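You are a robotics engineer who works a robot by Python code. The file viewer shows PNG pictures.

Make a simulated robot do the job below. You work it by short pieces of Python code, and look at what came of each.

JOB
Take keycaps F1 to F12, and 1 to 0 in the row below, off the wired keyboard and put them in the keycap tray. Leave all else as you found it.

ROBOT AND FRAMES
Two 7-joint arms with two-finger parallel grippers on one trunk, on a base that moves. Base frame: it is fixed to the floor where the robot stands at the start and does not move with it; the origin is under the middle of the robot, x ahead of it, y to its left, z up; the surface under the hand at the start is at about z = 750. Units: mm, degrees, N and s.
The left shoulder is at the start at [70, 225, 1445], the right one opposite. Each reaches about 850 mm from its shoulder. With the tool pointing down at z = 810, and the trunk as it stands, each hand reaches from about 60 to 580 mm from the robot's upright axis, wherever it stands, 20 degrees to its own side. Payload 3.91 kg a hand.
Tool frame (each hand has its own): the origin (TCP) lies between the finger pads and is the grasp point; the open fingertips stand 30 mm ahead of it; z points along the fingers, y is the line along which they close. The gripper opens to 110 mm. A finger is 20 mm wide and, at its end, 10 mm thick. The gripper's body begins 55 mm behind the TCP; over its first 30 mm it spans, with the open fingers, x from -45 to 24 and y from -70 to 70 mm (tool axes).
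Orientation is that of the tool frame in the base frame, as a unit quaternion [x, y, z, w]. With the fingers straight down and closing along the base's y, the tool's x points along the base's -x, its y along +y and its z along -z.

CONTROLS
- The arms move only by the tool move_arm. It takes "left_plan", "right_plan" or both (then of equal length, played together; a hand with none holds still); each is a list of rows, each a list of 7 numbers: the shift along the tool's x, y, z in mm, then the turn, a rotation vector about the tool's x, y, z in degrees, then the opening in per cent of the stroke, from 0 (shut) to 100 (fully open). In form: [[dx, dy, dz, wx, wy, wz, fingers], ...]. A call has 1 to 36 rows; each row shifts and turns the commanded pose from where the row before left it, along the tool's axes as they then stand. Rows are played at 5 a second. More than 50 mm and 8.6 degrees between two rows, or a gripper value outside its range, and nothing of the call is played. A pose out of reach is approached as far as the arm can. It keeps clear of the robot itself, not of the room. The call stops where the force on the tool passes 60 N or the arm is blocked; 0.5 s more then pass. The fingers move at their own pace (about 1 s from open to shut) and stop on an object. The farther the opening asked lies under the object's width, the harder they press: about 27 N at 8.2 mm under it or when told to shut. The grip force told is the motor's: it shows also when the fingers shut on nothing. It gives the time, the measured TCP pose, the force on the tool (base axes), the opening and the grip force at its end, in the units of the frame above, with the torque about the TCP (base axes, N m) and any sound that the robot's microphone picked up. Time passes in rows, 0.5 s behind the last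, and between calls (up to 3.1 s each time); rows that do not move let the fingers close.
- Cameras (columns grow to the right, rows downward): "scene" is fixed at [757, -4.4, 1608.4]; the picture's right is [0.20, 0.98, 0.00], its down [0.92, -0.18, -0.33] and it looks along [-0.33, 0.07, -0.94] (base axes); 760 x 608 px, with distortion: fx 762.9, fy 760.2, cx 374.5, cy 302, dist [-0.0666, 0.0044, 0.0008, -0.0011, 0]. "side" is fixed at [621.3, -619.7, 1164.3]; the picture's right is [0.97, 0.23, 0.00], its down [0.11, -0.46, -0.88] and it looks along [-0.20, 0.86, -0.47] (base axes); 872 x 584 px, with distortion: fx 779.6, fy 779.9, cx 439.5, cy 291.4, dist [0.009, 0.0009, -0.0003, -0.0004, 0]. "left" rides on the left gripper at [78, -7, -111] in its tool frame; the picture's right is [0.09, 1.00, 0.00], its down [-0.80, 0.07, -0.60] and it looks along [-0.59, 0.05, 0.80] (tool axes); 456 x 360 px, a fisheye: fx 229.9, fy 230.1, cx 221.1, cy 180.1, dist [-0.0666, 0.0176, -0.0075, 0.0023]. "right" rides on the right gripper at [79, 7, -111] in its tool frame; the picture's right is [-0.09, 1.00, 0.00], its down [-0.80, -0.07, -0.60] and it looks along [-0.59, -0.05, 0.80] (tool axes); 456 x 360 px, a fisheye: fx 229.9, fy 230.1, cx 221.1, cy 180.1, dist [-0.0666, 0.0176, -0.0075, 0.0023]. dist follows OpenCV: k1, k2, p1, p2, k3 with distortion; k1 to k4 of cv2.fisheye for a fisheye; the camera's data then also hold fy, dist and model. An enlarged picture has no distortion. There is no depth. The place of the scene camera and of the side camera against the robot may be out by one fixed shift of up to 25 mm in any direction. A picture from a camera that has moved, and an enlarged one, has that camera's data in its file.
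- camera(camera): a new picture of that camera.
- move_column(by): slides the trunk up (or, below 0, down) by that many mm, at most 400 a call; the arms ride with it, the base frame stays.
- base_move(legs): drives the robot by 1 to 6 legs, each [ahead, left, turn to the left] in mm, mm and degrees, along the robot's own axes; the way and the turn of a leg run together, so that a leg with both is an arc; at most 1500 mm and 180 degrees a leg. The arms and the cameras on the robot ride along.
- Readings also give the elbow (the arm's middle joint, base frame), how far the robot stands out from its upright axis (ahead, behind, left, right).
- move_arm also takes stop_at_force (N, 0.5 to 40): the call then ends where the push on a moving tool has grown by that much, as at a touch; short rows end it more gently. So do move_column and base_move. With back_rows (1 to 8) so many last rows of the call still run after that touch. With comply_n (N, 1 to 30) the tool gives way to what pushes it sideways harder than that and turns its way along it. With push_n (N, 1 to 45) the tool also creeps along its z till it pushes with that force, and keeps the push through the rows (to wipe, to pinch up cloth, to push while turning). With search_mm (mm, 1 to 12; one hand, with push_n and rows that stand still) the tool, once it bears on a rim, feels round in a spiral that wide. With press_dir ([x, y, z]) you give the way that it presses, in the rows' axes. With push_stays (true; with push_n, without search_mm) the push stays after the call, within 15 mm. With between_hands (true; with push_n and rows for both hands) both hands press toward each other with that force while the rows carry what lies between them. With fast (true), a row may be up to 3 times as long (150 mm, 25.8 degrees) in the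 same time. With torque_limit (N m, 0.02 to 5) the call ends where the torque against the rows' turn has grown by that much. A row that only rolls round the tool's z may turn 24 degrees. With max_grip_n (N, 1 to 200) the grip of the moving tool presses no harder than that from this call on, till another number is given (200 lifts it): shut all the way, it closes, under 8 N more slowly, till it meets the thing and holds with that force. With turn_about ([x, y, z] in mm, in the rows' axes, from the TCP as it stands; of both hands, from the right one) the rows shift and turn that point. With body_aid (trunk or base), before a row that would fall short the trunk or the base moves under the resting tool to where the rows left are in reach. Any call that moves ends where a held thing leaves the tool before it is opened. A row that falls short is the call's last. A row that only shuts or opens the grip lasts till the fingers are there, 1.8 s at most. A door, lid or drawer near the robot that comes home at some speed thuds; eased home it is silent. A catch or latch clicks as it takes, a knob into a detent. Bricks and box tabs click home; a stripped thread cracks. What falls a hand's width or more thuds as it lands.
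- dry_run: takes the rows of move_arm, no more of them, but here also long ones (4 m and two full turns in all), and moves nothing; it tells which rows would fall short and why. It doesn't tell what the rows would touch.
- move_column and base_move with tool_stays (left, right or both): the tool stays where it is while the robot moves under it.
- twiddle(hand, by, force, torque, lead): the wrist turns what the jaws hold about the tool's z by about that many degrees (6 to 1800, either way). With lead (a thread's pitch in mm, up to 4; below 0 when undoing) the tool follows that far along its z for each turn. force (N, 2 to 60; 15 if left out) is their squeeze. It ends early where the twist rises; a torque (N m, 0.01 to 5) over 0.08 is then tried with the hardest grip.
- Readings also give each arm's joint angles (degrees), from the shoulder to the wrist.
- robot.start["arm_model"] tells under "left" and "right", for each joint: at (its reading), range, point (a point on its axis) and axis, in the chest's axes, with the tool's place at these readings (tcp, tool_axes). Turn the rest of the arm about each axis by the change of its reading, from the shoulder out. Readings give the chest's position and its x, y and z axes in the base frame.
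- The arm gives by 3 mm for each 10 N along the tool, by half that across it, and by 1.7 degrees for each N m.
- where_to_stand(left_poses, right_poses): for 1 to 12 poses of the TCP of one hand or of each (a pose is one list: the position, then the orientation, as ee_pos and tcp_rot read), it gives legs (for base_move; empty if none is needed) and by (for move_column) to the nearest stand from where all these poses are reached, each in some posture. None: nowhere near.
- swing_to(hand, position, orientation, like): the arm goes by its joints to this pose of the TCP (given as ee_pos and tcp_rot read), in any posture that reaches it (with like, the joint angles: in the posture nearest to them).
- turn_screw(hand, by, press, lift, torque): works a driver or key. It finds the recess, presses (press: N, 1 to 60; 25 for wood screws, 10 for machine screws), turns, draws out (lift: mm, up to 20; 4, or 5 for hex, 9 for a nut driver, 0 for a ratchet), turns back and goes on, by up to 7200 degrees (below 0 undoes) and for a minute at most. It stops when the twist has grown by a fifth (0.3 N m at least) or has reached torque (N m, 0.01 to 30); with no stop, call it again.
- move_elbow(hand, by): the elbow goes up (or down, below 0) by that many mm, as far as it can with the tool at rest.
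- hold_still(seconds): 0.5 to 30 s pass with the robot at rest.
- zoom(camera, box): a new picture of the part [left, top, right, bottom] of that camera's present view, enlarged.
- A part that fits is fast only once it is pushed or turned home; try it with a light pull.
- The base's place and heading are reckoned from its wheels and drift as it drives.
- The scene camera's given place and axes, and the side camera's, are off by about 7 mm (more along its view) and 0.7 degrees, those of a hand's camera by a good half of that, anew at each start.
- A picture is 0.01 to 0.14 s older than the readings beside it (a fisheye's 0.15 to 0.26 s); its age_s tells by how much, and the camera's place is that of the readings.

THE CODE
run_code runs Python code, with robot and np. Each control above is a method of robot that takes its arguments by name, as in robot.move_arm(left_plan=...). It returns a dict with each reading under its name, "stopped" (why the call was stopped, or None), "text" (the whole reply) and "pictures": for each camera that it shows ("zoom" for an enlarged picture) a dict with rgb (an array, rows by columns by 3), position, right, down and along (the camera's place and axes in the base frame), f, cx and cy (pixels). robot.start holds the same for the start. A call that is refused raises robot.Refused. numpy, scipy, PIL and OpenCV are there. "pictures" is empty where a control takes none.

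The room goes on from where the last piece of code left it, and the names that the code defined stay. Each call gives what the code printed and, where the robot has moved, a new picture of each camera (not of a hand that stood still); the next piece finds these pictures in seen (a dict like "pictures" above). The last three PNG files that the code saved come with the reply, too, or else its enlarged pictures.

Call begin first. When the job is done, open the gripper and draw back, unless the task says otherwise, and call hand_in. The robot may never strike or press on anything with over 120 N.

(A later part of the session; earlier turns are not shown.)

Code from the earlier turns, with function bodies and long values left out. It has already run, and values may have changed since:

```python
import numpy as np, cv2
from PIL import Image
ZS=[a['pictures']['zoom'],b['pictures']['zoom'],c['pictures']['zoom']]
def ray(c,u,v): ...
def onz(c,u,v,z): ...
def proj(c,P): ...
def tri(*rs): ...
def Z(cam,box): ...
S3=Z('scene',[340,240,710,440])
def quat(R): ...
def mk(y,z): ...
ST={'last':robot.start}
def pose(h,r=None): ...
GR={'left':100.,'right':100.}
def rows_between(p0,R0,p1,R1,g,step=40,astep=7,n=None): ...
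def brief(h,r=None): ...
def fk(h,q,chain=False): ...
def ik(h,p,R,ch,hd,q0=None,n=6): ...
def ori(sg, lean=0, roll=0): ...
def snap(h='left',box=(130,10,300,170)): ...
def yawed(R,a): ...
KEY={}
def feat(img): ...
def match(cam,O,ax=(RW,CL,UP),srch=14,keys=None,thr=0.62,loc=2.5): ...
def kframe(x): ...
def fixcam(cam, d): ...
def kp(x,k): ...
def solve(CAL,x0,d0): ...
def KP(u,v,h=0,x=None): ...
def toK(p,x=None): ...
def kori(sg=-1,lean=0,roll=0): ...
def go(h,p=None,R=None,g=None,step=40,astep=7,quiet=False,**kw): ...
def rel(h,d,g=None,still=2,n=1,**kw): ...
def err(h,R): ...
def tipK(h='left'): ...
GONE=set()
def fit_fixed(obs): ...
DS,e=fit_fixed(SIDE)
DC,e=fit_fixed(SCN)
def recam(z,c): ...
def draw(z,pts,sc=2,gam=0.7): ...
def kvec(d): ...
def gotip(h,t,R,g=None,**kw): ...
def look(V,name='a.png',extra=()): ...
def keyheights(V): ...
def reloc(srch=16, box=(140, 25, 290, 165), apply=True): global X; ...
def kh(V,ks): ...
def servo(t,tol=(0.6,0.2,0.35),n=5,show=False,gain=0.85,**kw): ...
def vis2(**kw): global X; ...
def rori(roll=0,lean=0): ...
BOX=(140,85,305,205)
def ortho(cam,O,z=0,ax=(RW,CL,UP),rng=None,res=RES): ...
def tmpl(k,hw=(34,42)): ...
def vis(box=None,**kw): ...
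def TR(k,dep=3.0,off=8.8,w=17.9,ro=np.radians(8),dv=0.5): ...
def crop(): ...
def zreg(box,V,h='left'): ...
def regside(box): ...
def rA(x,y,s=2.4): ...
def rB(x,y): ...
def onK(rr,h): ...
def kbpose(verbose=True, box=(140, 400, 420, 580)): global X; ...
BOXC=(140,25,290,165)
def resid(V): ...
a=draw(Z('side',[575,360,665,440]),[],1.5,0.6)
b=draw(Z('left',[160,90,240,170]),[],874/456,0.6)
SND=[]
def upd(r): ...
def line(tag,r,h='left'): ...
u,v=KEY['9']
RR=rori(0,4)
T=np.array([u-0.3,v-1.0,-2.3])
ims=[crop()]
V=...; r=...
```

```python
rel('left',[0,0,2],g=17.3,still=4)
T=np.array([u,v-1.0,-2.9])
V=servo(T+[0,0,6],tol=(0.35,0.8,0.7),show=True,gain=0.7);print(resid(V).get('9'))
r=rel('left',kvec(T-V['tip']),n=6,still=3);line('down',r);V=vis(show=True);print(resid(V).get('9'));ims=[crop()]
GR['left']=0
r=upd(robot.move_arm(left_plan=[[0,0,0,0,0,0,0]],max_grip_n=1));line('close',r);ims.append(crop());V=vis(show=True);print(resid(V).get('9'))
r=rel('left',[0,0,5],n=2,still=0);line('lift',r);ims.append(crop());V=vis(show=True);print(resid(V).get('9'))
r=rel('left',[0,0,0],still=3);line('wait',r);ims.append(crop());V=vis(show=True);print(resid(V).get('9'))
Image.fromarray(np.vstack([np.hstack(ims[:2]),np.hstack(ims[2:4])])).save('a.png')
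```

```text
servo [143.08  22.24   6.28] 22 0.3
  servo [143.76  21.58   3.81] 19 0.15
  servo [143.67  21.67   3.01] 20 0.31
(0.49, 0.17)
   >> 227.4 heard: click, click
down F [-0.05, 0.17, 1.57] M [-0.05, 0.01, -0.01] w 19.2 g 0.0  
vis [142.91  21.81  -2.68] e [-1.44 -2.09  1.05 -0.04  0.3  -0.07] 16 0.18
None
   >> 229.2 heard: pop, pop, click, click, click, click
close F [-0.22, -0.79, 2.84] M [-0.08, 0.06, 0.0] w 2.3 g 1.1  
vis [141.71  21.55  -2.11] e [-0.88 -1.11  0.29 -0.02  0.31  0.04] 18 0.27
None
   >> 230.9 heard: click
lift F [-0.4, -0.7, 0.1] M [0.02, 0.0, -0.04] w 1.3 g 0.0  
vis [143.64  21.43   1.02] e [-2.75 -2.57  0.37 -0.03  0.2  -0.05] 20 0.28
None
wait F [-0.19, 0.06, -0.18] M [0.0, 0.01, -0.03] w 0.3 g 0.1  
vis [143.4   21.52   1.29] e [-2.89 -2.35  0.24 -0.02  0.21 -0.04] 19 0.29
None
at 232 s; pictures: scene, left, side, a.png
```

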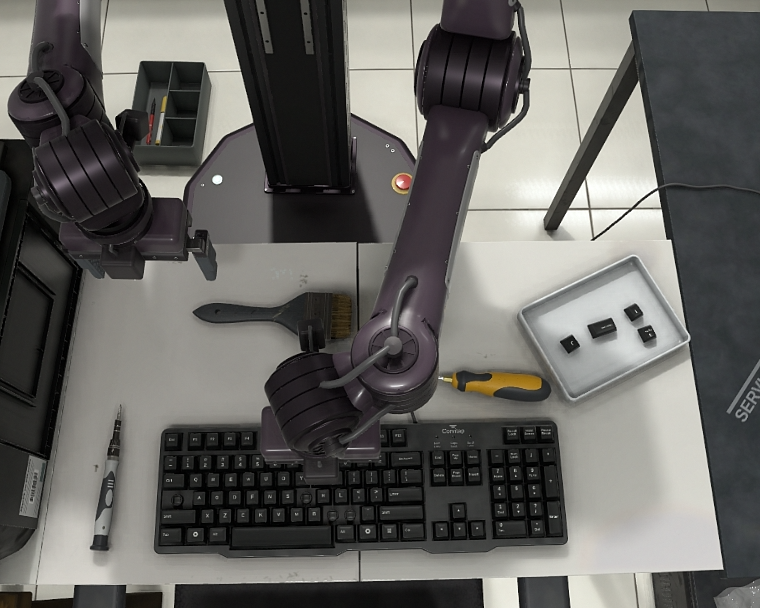

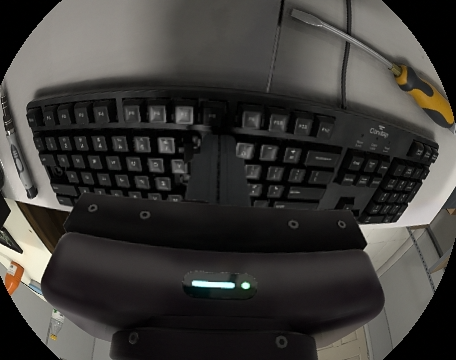

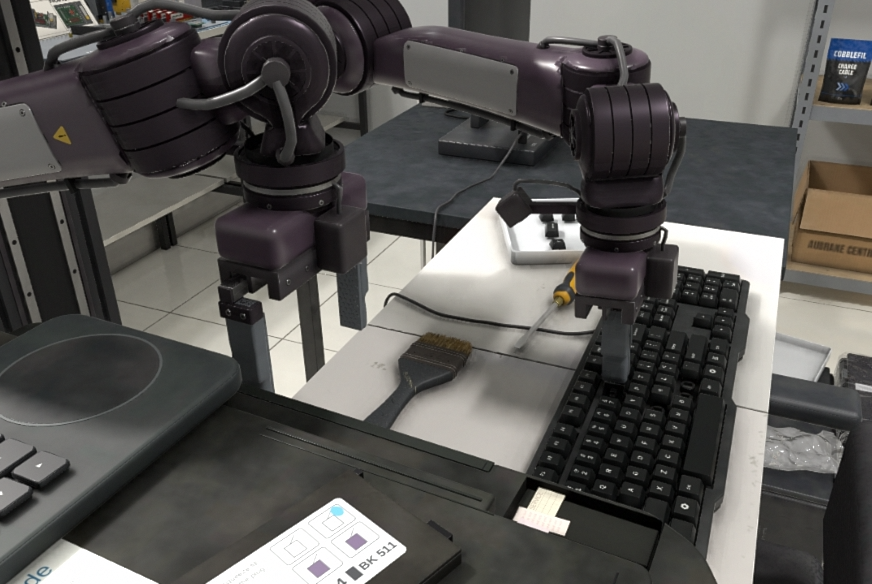

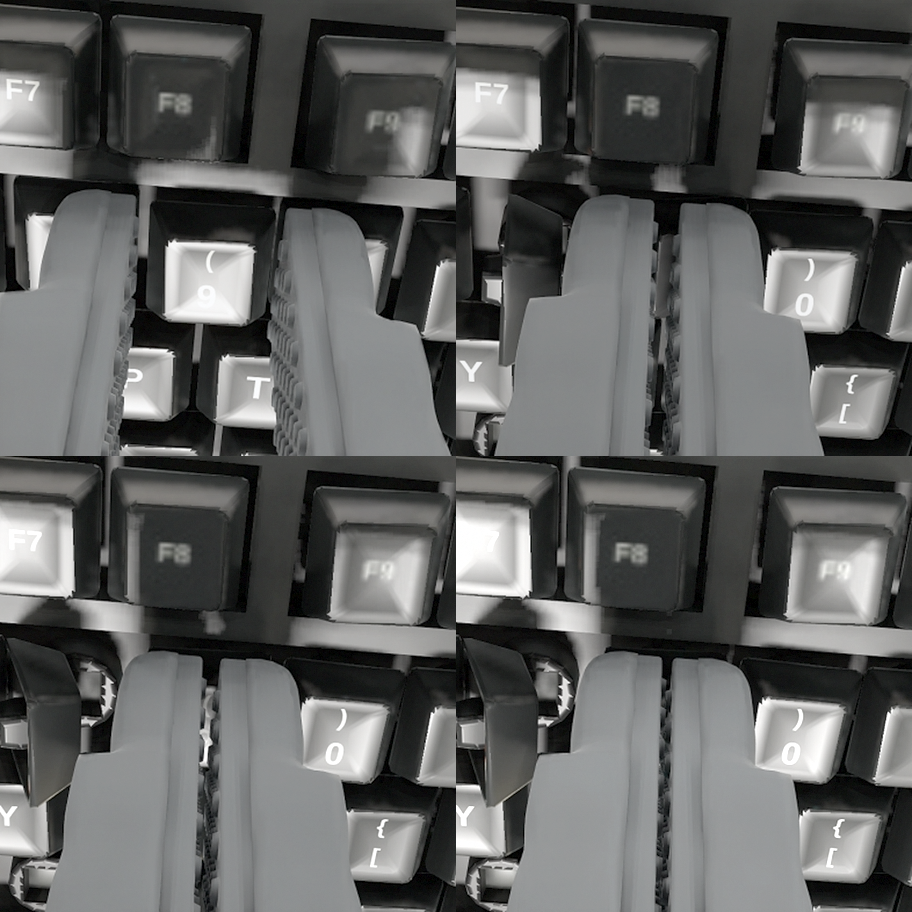

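```python
GONE.update(['8'])
r=rel('left',[0,0,25],n=5,still=0)
GR['left']=40
r=rel('left',kvec([0,25,0]),n=2,still=3,max_grip_n=200)
V=vis(box=(150,40,290,160),show=True);print(resid(V))
def hpix(V,P,h='left'):
    return proj({**robot.start['pictures'][h],**{a:V['cam'][a] for a in('position','right','down','along')}},P)[0]
def spix(P): return proj(fixcam(robot.start['pictures']['side'],DS),P)[0]
c=hpix(V,KP(132,22,0));ZA=zreg([c[0]-42,c[1]-42,c[0]+42,c[1]+42],V)
c=spix(KP(125,22,0));ZB=regside([c[0]-48,c[1]-48,c[0]+48,c[1]+48])
Image.fromarray(draw(ZA,[],2.4,0.55)).save('a.png');Image.fromarray(draw(ZB,[],1.8,0.55)).save('b.png')
```

```text
vis [144.19  46.61  26.18] e [-2.7  -1.41  0.28  0.    0.09 -0.05] 20 0.36
{'F6': (0.03, 0.02), 'F7': (-0.0, -0.03), 'F8': (-0.06, -0.05), 'F9': (-0.07, -0.1), 'F10': (-0.06, -0.08), '7': (0.01, 0.02), '9': (0.22, -0.18), '0': (0.38, 0.33), '-': (-0.05, 0.01), '=': (-0.01, -0.04), 'O': (0.02, 0.02), 'Y': (-0.03, 0.0), 'T': (-0.12, -0.0), '[': (-0.04, 0.02), ']': (-0.0, 0.04), 'S': (0.01, 0.06), 'H': (-0.06, -0.04), 'L': (-0.09, -0.0), '.': (0.01, 0.12), 'B': (-0.05, 0.1)}
side 25 [-0.24 -0.11  0.01] 0.527895044830539
at 234 s; pictures: scene, left, side, a.png, b.png
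```

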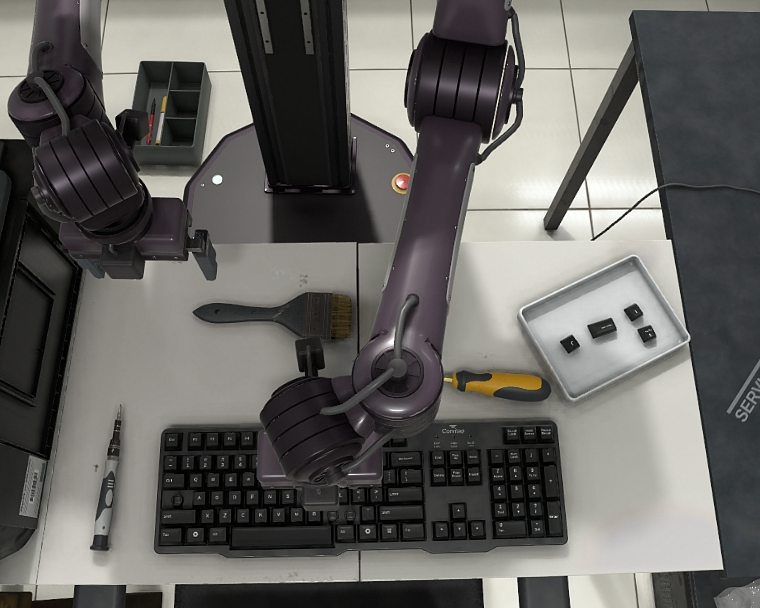

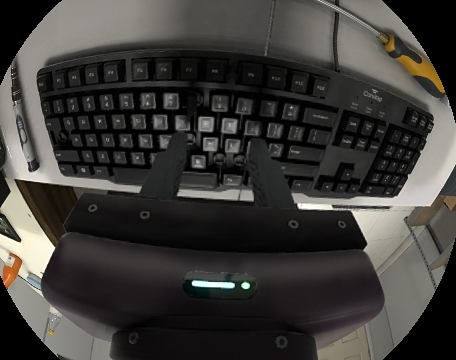

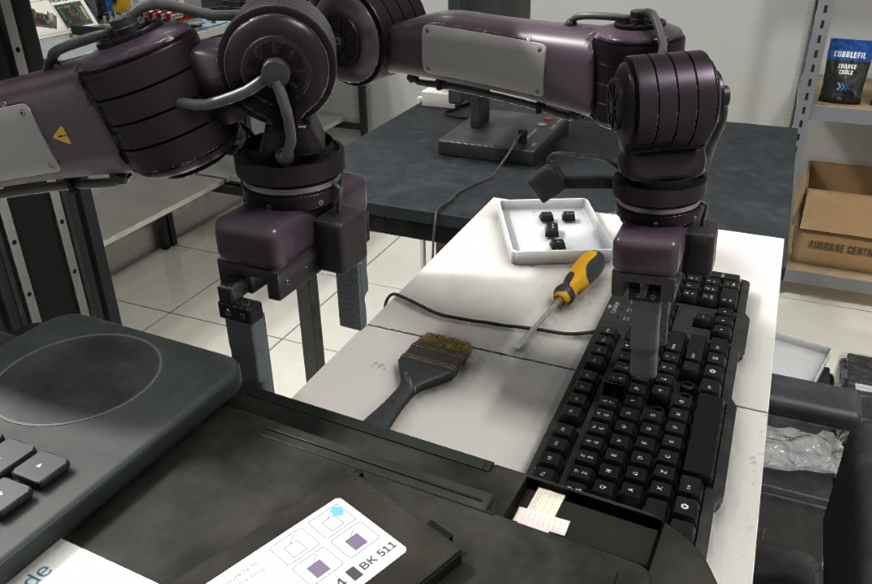

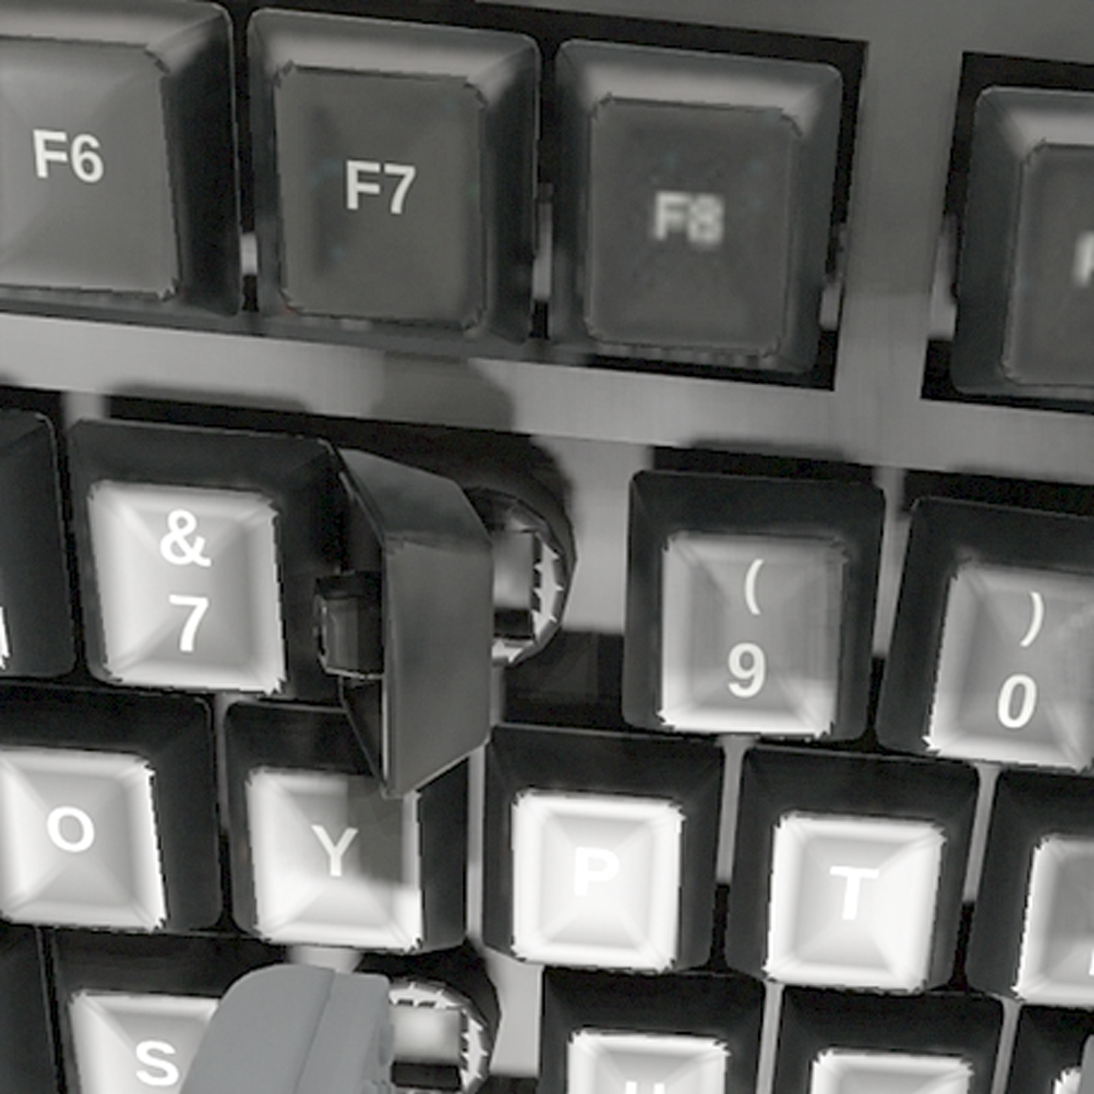

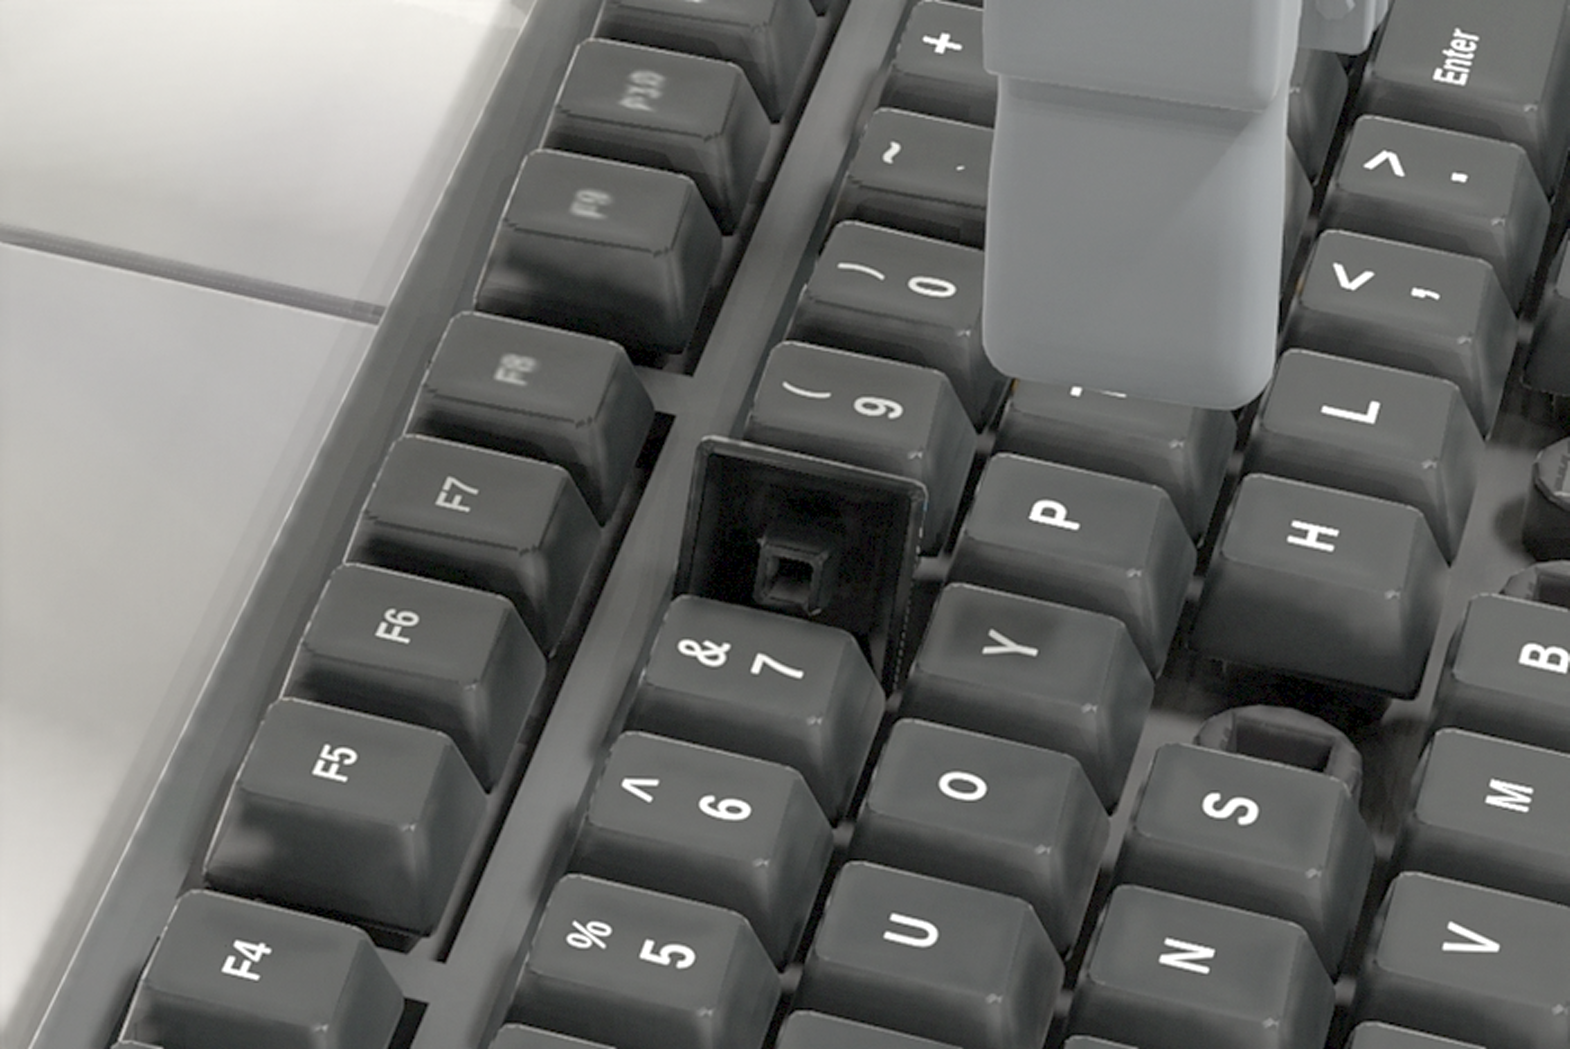

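```python
def T2(a,b,sa=2.4,sb=1.8):
    p,e=tri(ray(ZA,(a[0]+.5)/sa-.5,(a[1]+.5)/sa-.5),ray(ZB,(b[0]+.5)/sb-.5,(b[1]+.5)/sb-.5));return toK(p),e
print('8 upper near',T2((387,540),(705,439)));print('8 upper far',T2((387,795),(926,486)))
print('stem end top',T2((318,600),(762,553)),T2((325,672),(822,565)))
# socket of the missing J: centre is known in u,v
print('socket J top centre by side ray',[onK(ray(ZB,1277/1.8,752/1.8),h) for h in(-4,-5,-6,-7)],7.2+6*18.84,60.1+.3+0.9)
zc=fixcam(S3,DC);zs=fixcam(ZS[2],DS)
TRAY={}
for n,a,b in (('c1',(361,246),(203,348)),('c2',(600,127),(137,99)),('c3',(718,300),(560,88)),('c4',(468,431),(697,335)),('J',(471,309),(429,296)),('I',(604,244),(374,163)),('3',(634,292),(493,160)),('CL',(543,276),(401,222))):
    p,e=tri(ray(zc,*a),ray(zs,*b));TRAY[n]=p;print(n,p,e)
p,e=tri(ray(zc,677,98),ray(zs,112,85));print('table corner',p,e)
```

```text
8 upper near (array([120.78,  15.29,   9.04]), [0.18, 0.18])
8 upper far (array([120.62,  32.27,   9.19]), [0.25, 0.25])
stem end top (array([115.49,  21.48,   3.48]), [0.07, 0.07]) (array([115.77,  26.18,   3.49]), [0.08, 0.08])
socket J top centre by side ray [array([115.33,  61.38,  -4.  ]), array([116.74,  61.28,  -5.  ]), array([118.14,  61.18,  -6.  ]), array([119.55,  61.08,  -7.  ])] 120.24 61.3
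c1 [493.08 202.06 771.46] [1.73, 1.73]
c2 [449.44 357.45 774.04] [0.64, 0.64]
c3 [563.82 390.92 773.81] [0.35, 0.35]
c4 [608.81 232.58 772.57] [1.17, 1.17]
J [541.34 254.89 767.16] [0.42, 0.42]
I [517.83 340.74 767.17] [0.53, 0.53]
3 [549.12 348.53 767.66] [0.27, 0.27]
CL [529.7  300.65 767.29] [0.76, 0.76]
table corner [432.38 418.03 754.14] [0.9, 0.9]
at 234 s; pictures: none, as the robot has not moved
```

```python
R0=kori(-1,0,0);BOX_R=BOX
gotip('left',[123,24,35],R0,g=24);gotip('left',[123,23.8,18],R0);rel('left',[0,0,0],still=3)
V=servo([123,23.8,13],tol=(1,0.6,1),box=BOXC,show=True,gain=0.7)
r=rel('left',kvec([0,0,2.2-V['tip'][2]]),n=6,still=3);line('down',r);V=vis(box=BOXC,show=True);ims=[crop()]
GR['left']=0
r=upd(robot.move_arm(left_plan=[[0,0,0,0,0,0,0]],max_grip_n=5));line('close',r);ims.append(crop())
r=rel('left',[0,0,25],n=8,still=2);line('lift',r);ims.append(crop())
r=rel('left',[0,0,0],still=10);line('wait',r);ims.append(crop())
Image.fromarray(np.vstack([np.hstack(ims[:2]),np.hstack(ims[2:4])])).save('a.png')
c=spix(pose('left')[0]-[0,0,30]);Image.fromarray(draw(Z('side',[c[0]-48,c[1]-48,c[0]+48,c[1]+48]),[],1.3,0.55)).save('b.png')
```

```text
left t 237.5 p [619.0, -66.1, 839.9] F [-0.4, -0.4, -0.2] M [0.05, -0.03, -0.02] w 26.6 g 0.0 stop None
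left t 238.2 p [620.0, -62.2, 822.3] F [-0.1, -0.6, 0.0] M [-0.01, 0.01, -0.02] w 26.6 g 0.1 stop None
  servo [124.55  23.52  18.77] 25 0.15
  servo [123.08  23.78  15.19] 25 0.15
  servo [122.86  23.43  13.1 ] 23 0.13
down F [0.13, 0.03, -0.17] M [0.02, -0.01, 0.0] w 26.6 g 0.0  
vis [122.66  23.47   2.37] e [-1.8   0.53  0.55  0.04 -0.02  0.04] 20 0.12
close F [0.14, -0.21, 0.26] M [-0.02, 0.01, 0.0] w 17.4 g 6.2  
lift F [0.35, -0.28, -0.07] M [0.01, 0.04, 0.05] w 17.1 g 6.1  
wait F [0.17, 0.22, -0.17] M [0.0, -0.03, -0.01] w 17.1 g 6.5
at 249 s; pictures: scene, left, side, a.png, b.png
```

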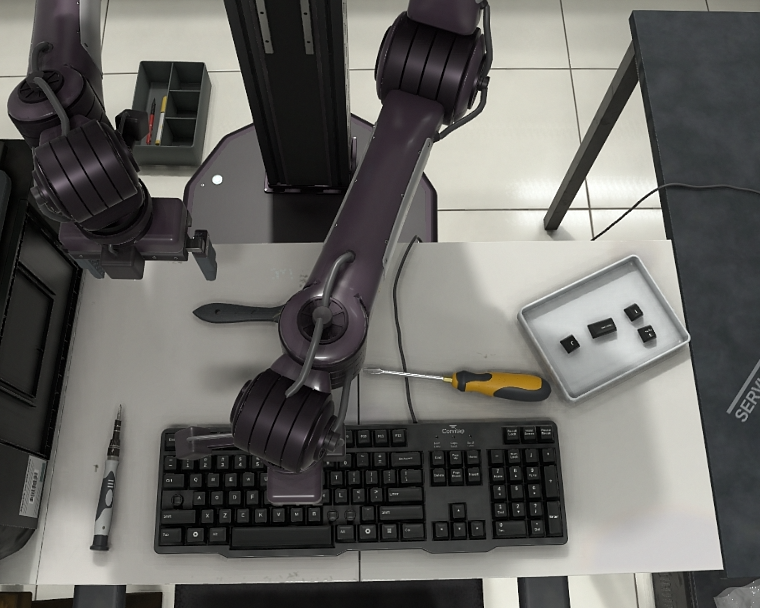

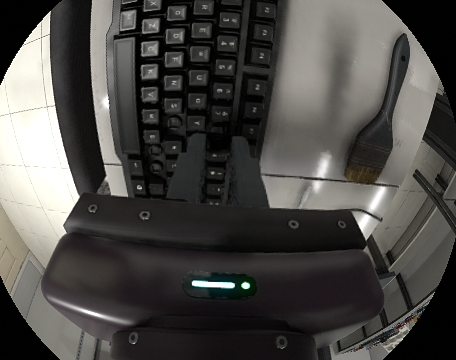

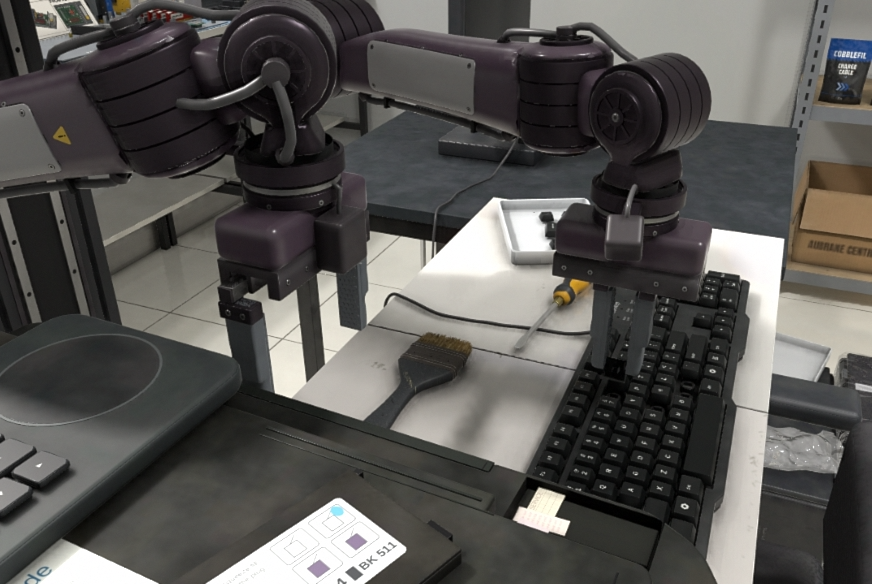

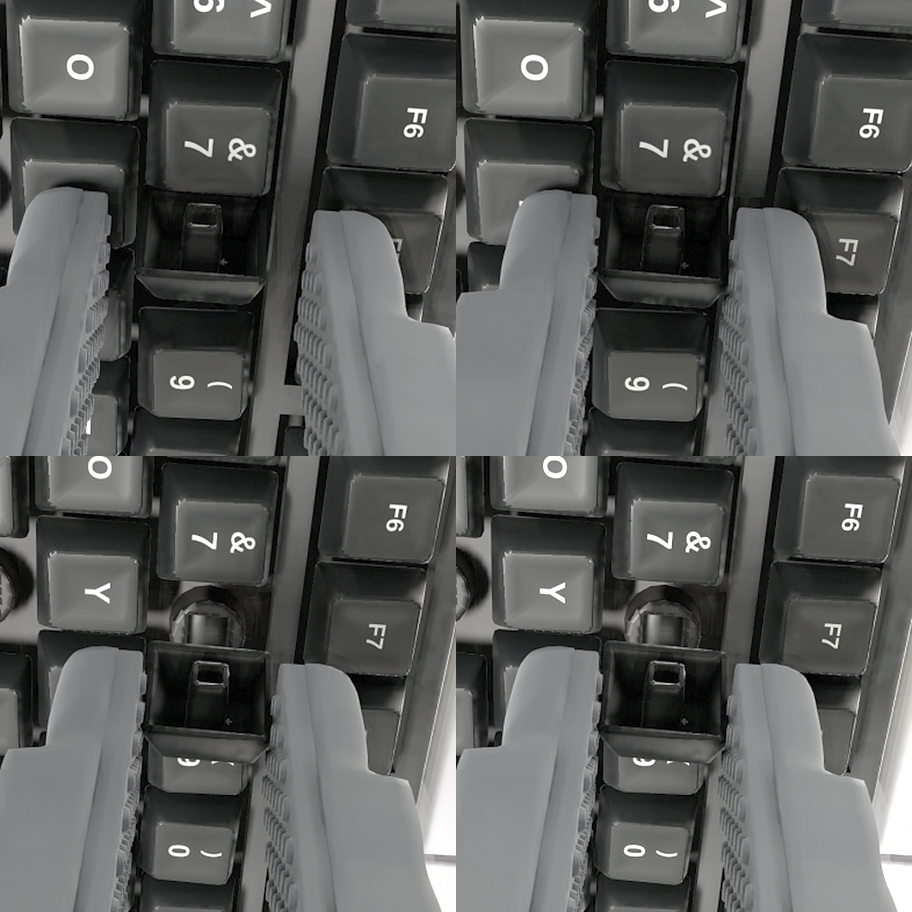

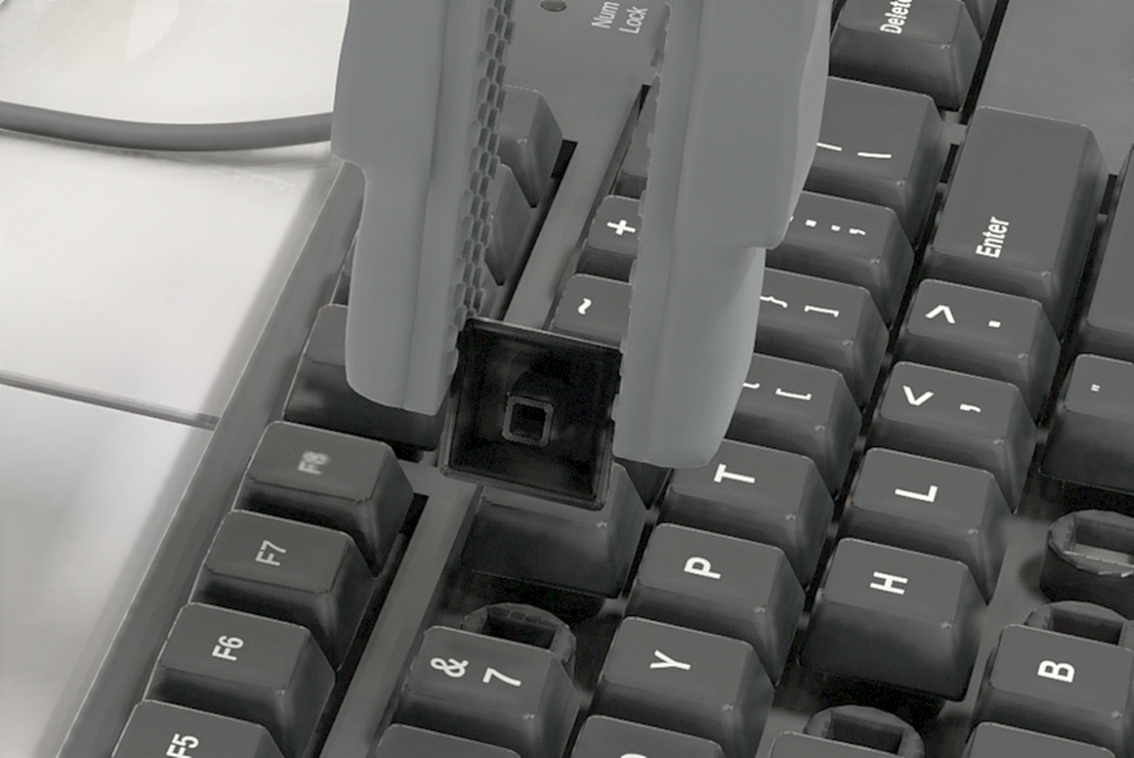

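```python
TA=TRAY['c2']-TRAY['c1'];TA[2]=0;TA/=np.linalg.norm(TA);TB=np.array([TA[1],-TA[0],0])
def TP(a,b,z): 
    p=TRAY['c1']+a*TA+b*TB;p[2]=z;return p
print(TA,TB,[(k,round(float((TRAY[k]-TRAY['c1'])@TA)),round(float((TRAY[k]-TRAY['c1'])@TB))) for k in TRAY])
RTb=mk(-TB,[0,0,-1])
p,R=pose('left')
go('left',[p[0],p[1],860]);go('left',TP(18,86,860),RTb,step=30);print(ST['last']['left_joint angles'])
go('left',TP(18,86,812),RTb,step=15);rel('left',[0,0,0],still=3)
Image.fromarray(draw(Z('left',[130,60,310,205]),[],2,0.9)).save('a.png')
Image.fromarray(draw(Z('side',[490,170,630,280]),[],1.3,0.9)).save('b.png')
```

```text
[-0.27  0.96  0.  ] [0.96 0.27 0.  ] [('c1', 0, 0), ('c2', 161, 0), ('c3', 163, 119), ('c4', -2, 120), ('J', 38, 61), ('I', 127, 61), ('3', 126, 94), ('CL', 85, 62)]
left t 249.7 p [618.9, -64.2, 859.3] F [0.5, -0.1, 0.6] M [0.0, 0.03, -0.02] w 17.1 g 6.1 stop None
left t 252.5 p [569.7, 242.0, 858.4] F [0.7, 0.2, 0.1] M [-0.01, -0.03, -0.01] w 17.1 g 6.4 stop None
[2.0, 0.1, 19.9, 102.3, -1.7, -104.1, 99.0]
left t 254.4 p [571.1, 243.4, 812.7] F [0.2, 1.4, 0.7] M [0.0, -0.01, 0.01] w 17.1 g 6.6 stop None
at 255 s; pictures: scene, left, side, a.png, b.png
```

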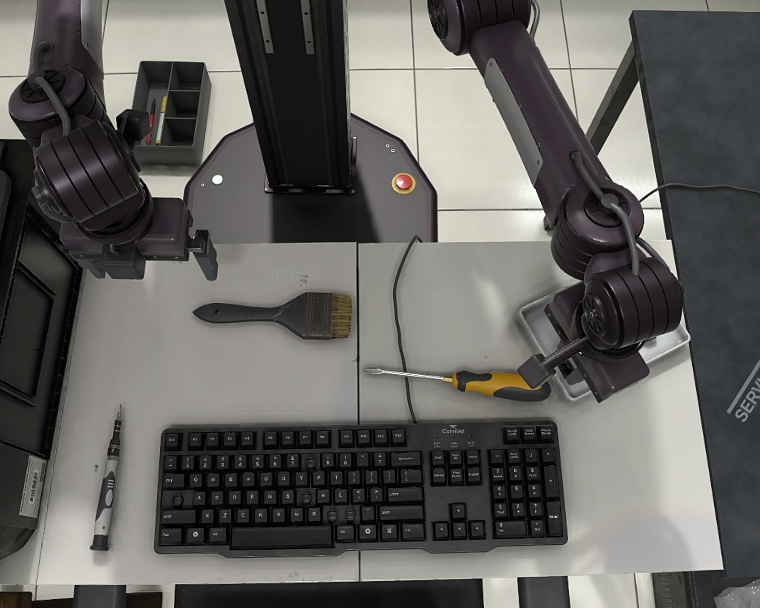

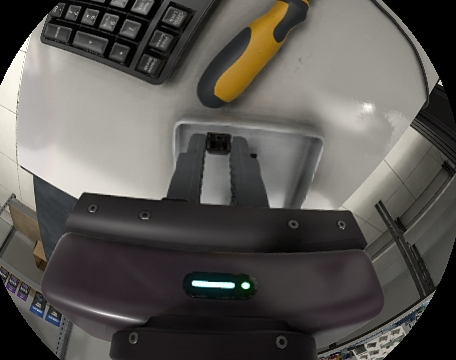

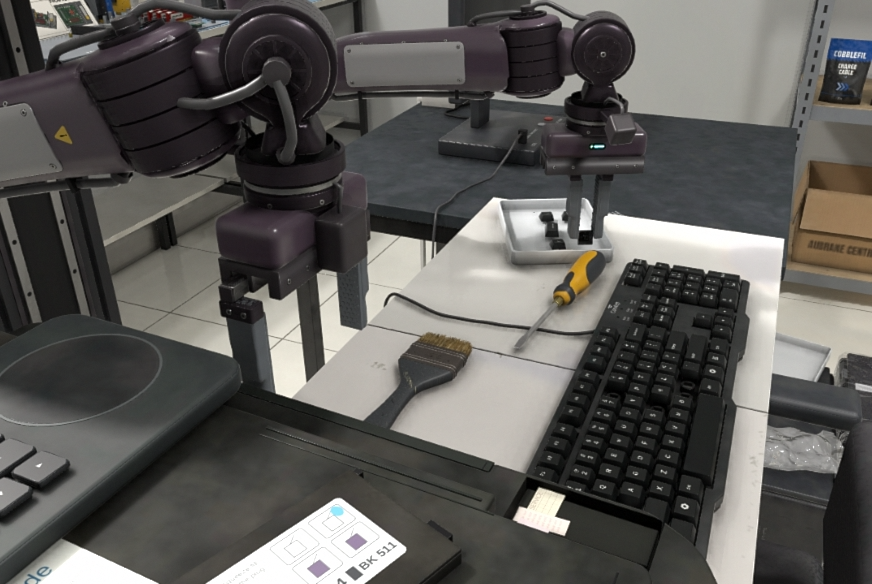

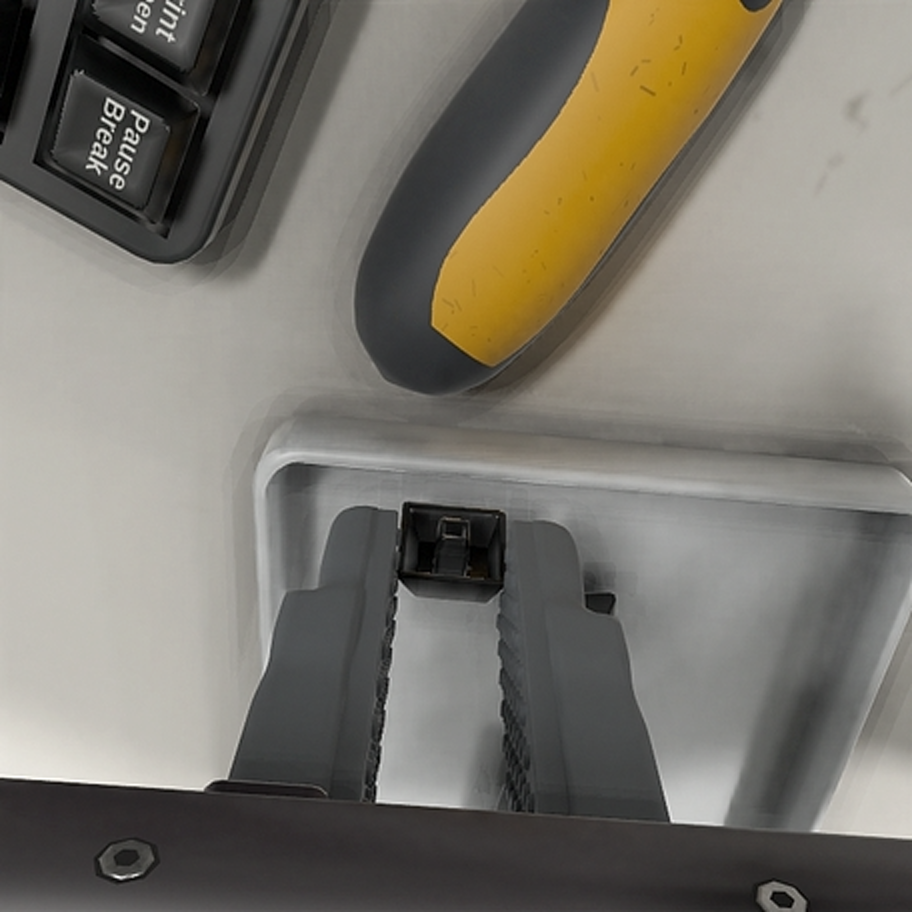

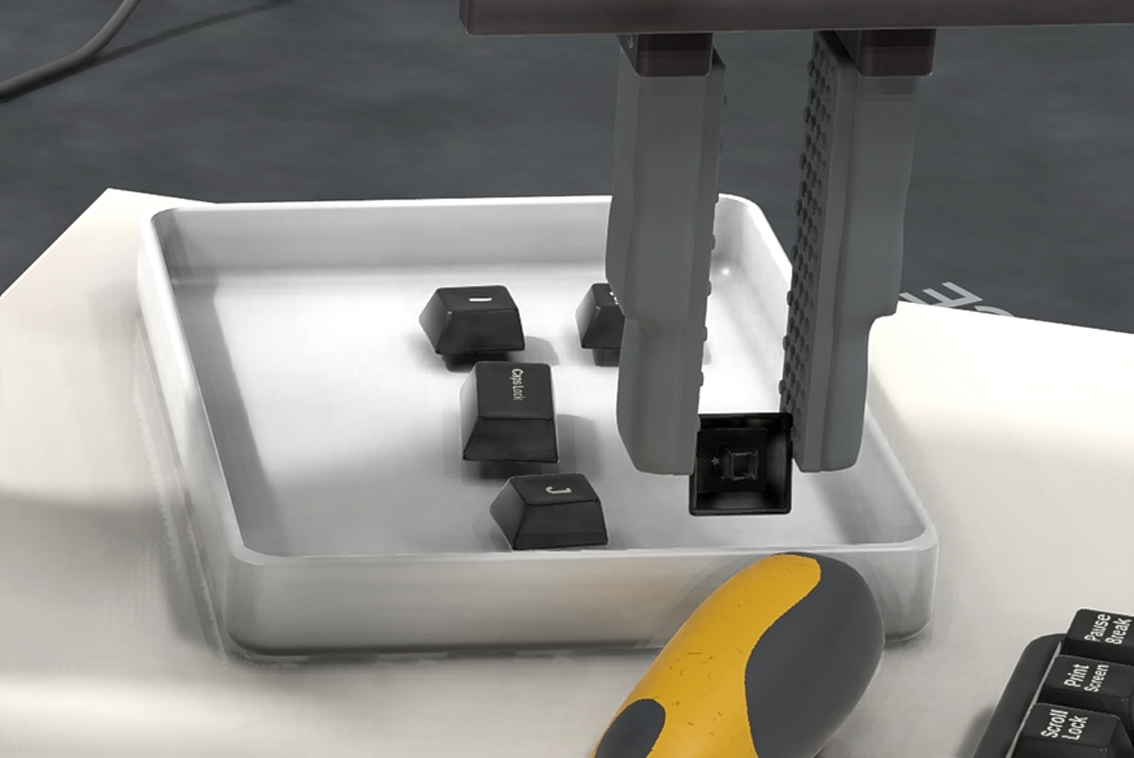

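```python
r=rel('left',TB*3+np.array([0,0,-10]),n=3,still=0)
r=rel('left',[0,0,-12],n=12,still=0,stop_at_force=2.5);line('touch',r);print(pose('left')[0])
r=rel('left',[0,0,0],g=20,still=3);line('open',r)
r=rel('left',[0,0,50],n=4,still=0,max_grip_n=200)
go('left',[500,330,880],RTb)
za=fixcam(Z('scene',[350,330,570,430]),DC);zb=fixcam(Z('side',[495,235,635,365]),DS)
Image.fromarray(draw(za,[],1.6,0.9)).save('a.png');Image.fromarray(draw(zb,[],1.6,0.9)).save('b.png')
```

```text
touch F [-0.9, 0.2, 1.6] M [-0.04, 0.0, 0.01] w 17.1 g 6.5  
[574.2 243.5 793.1]
open F [0.18, -0.21, 1.08] M [0.01, 0.02, 0.0] w 22.2 g 0.1  
left t 262.5 p [499.9, 329.7, 880.0] F [0.3, 0.4, 0.4] M [0.03, 0.02, 0.01] w 22.2 g 0.0 stop None
at 262 s; pictures: scene, left, side, a.png, b.png
```

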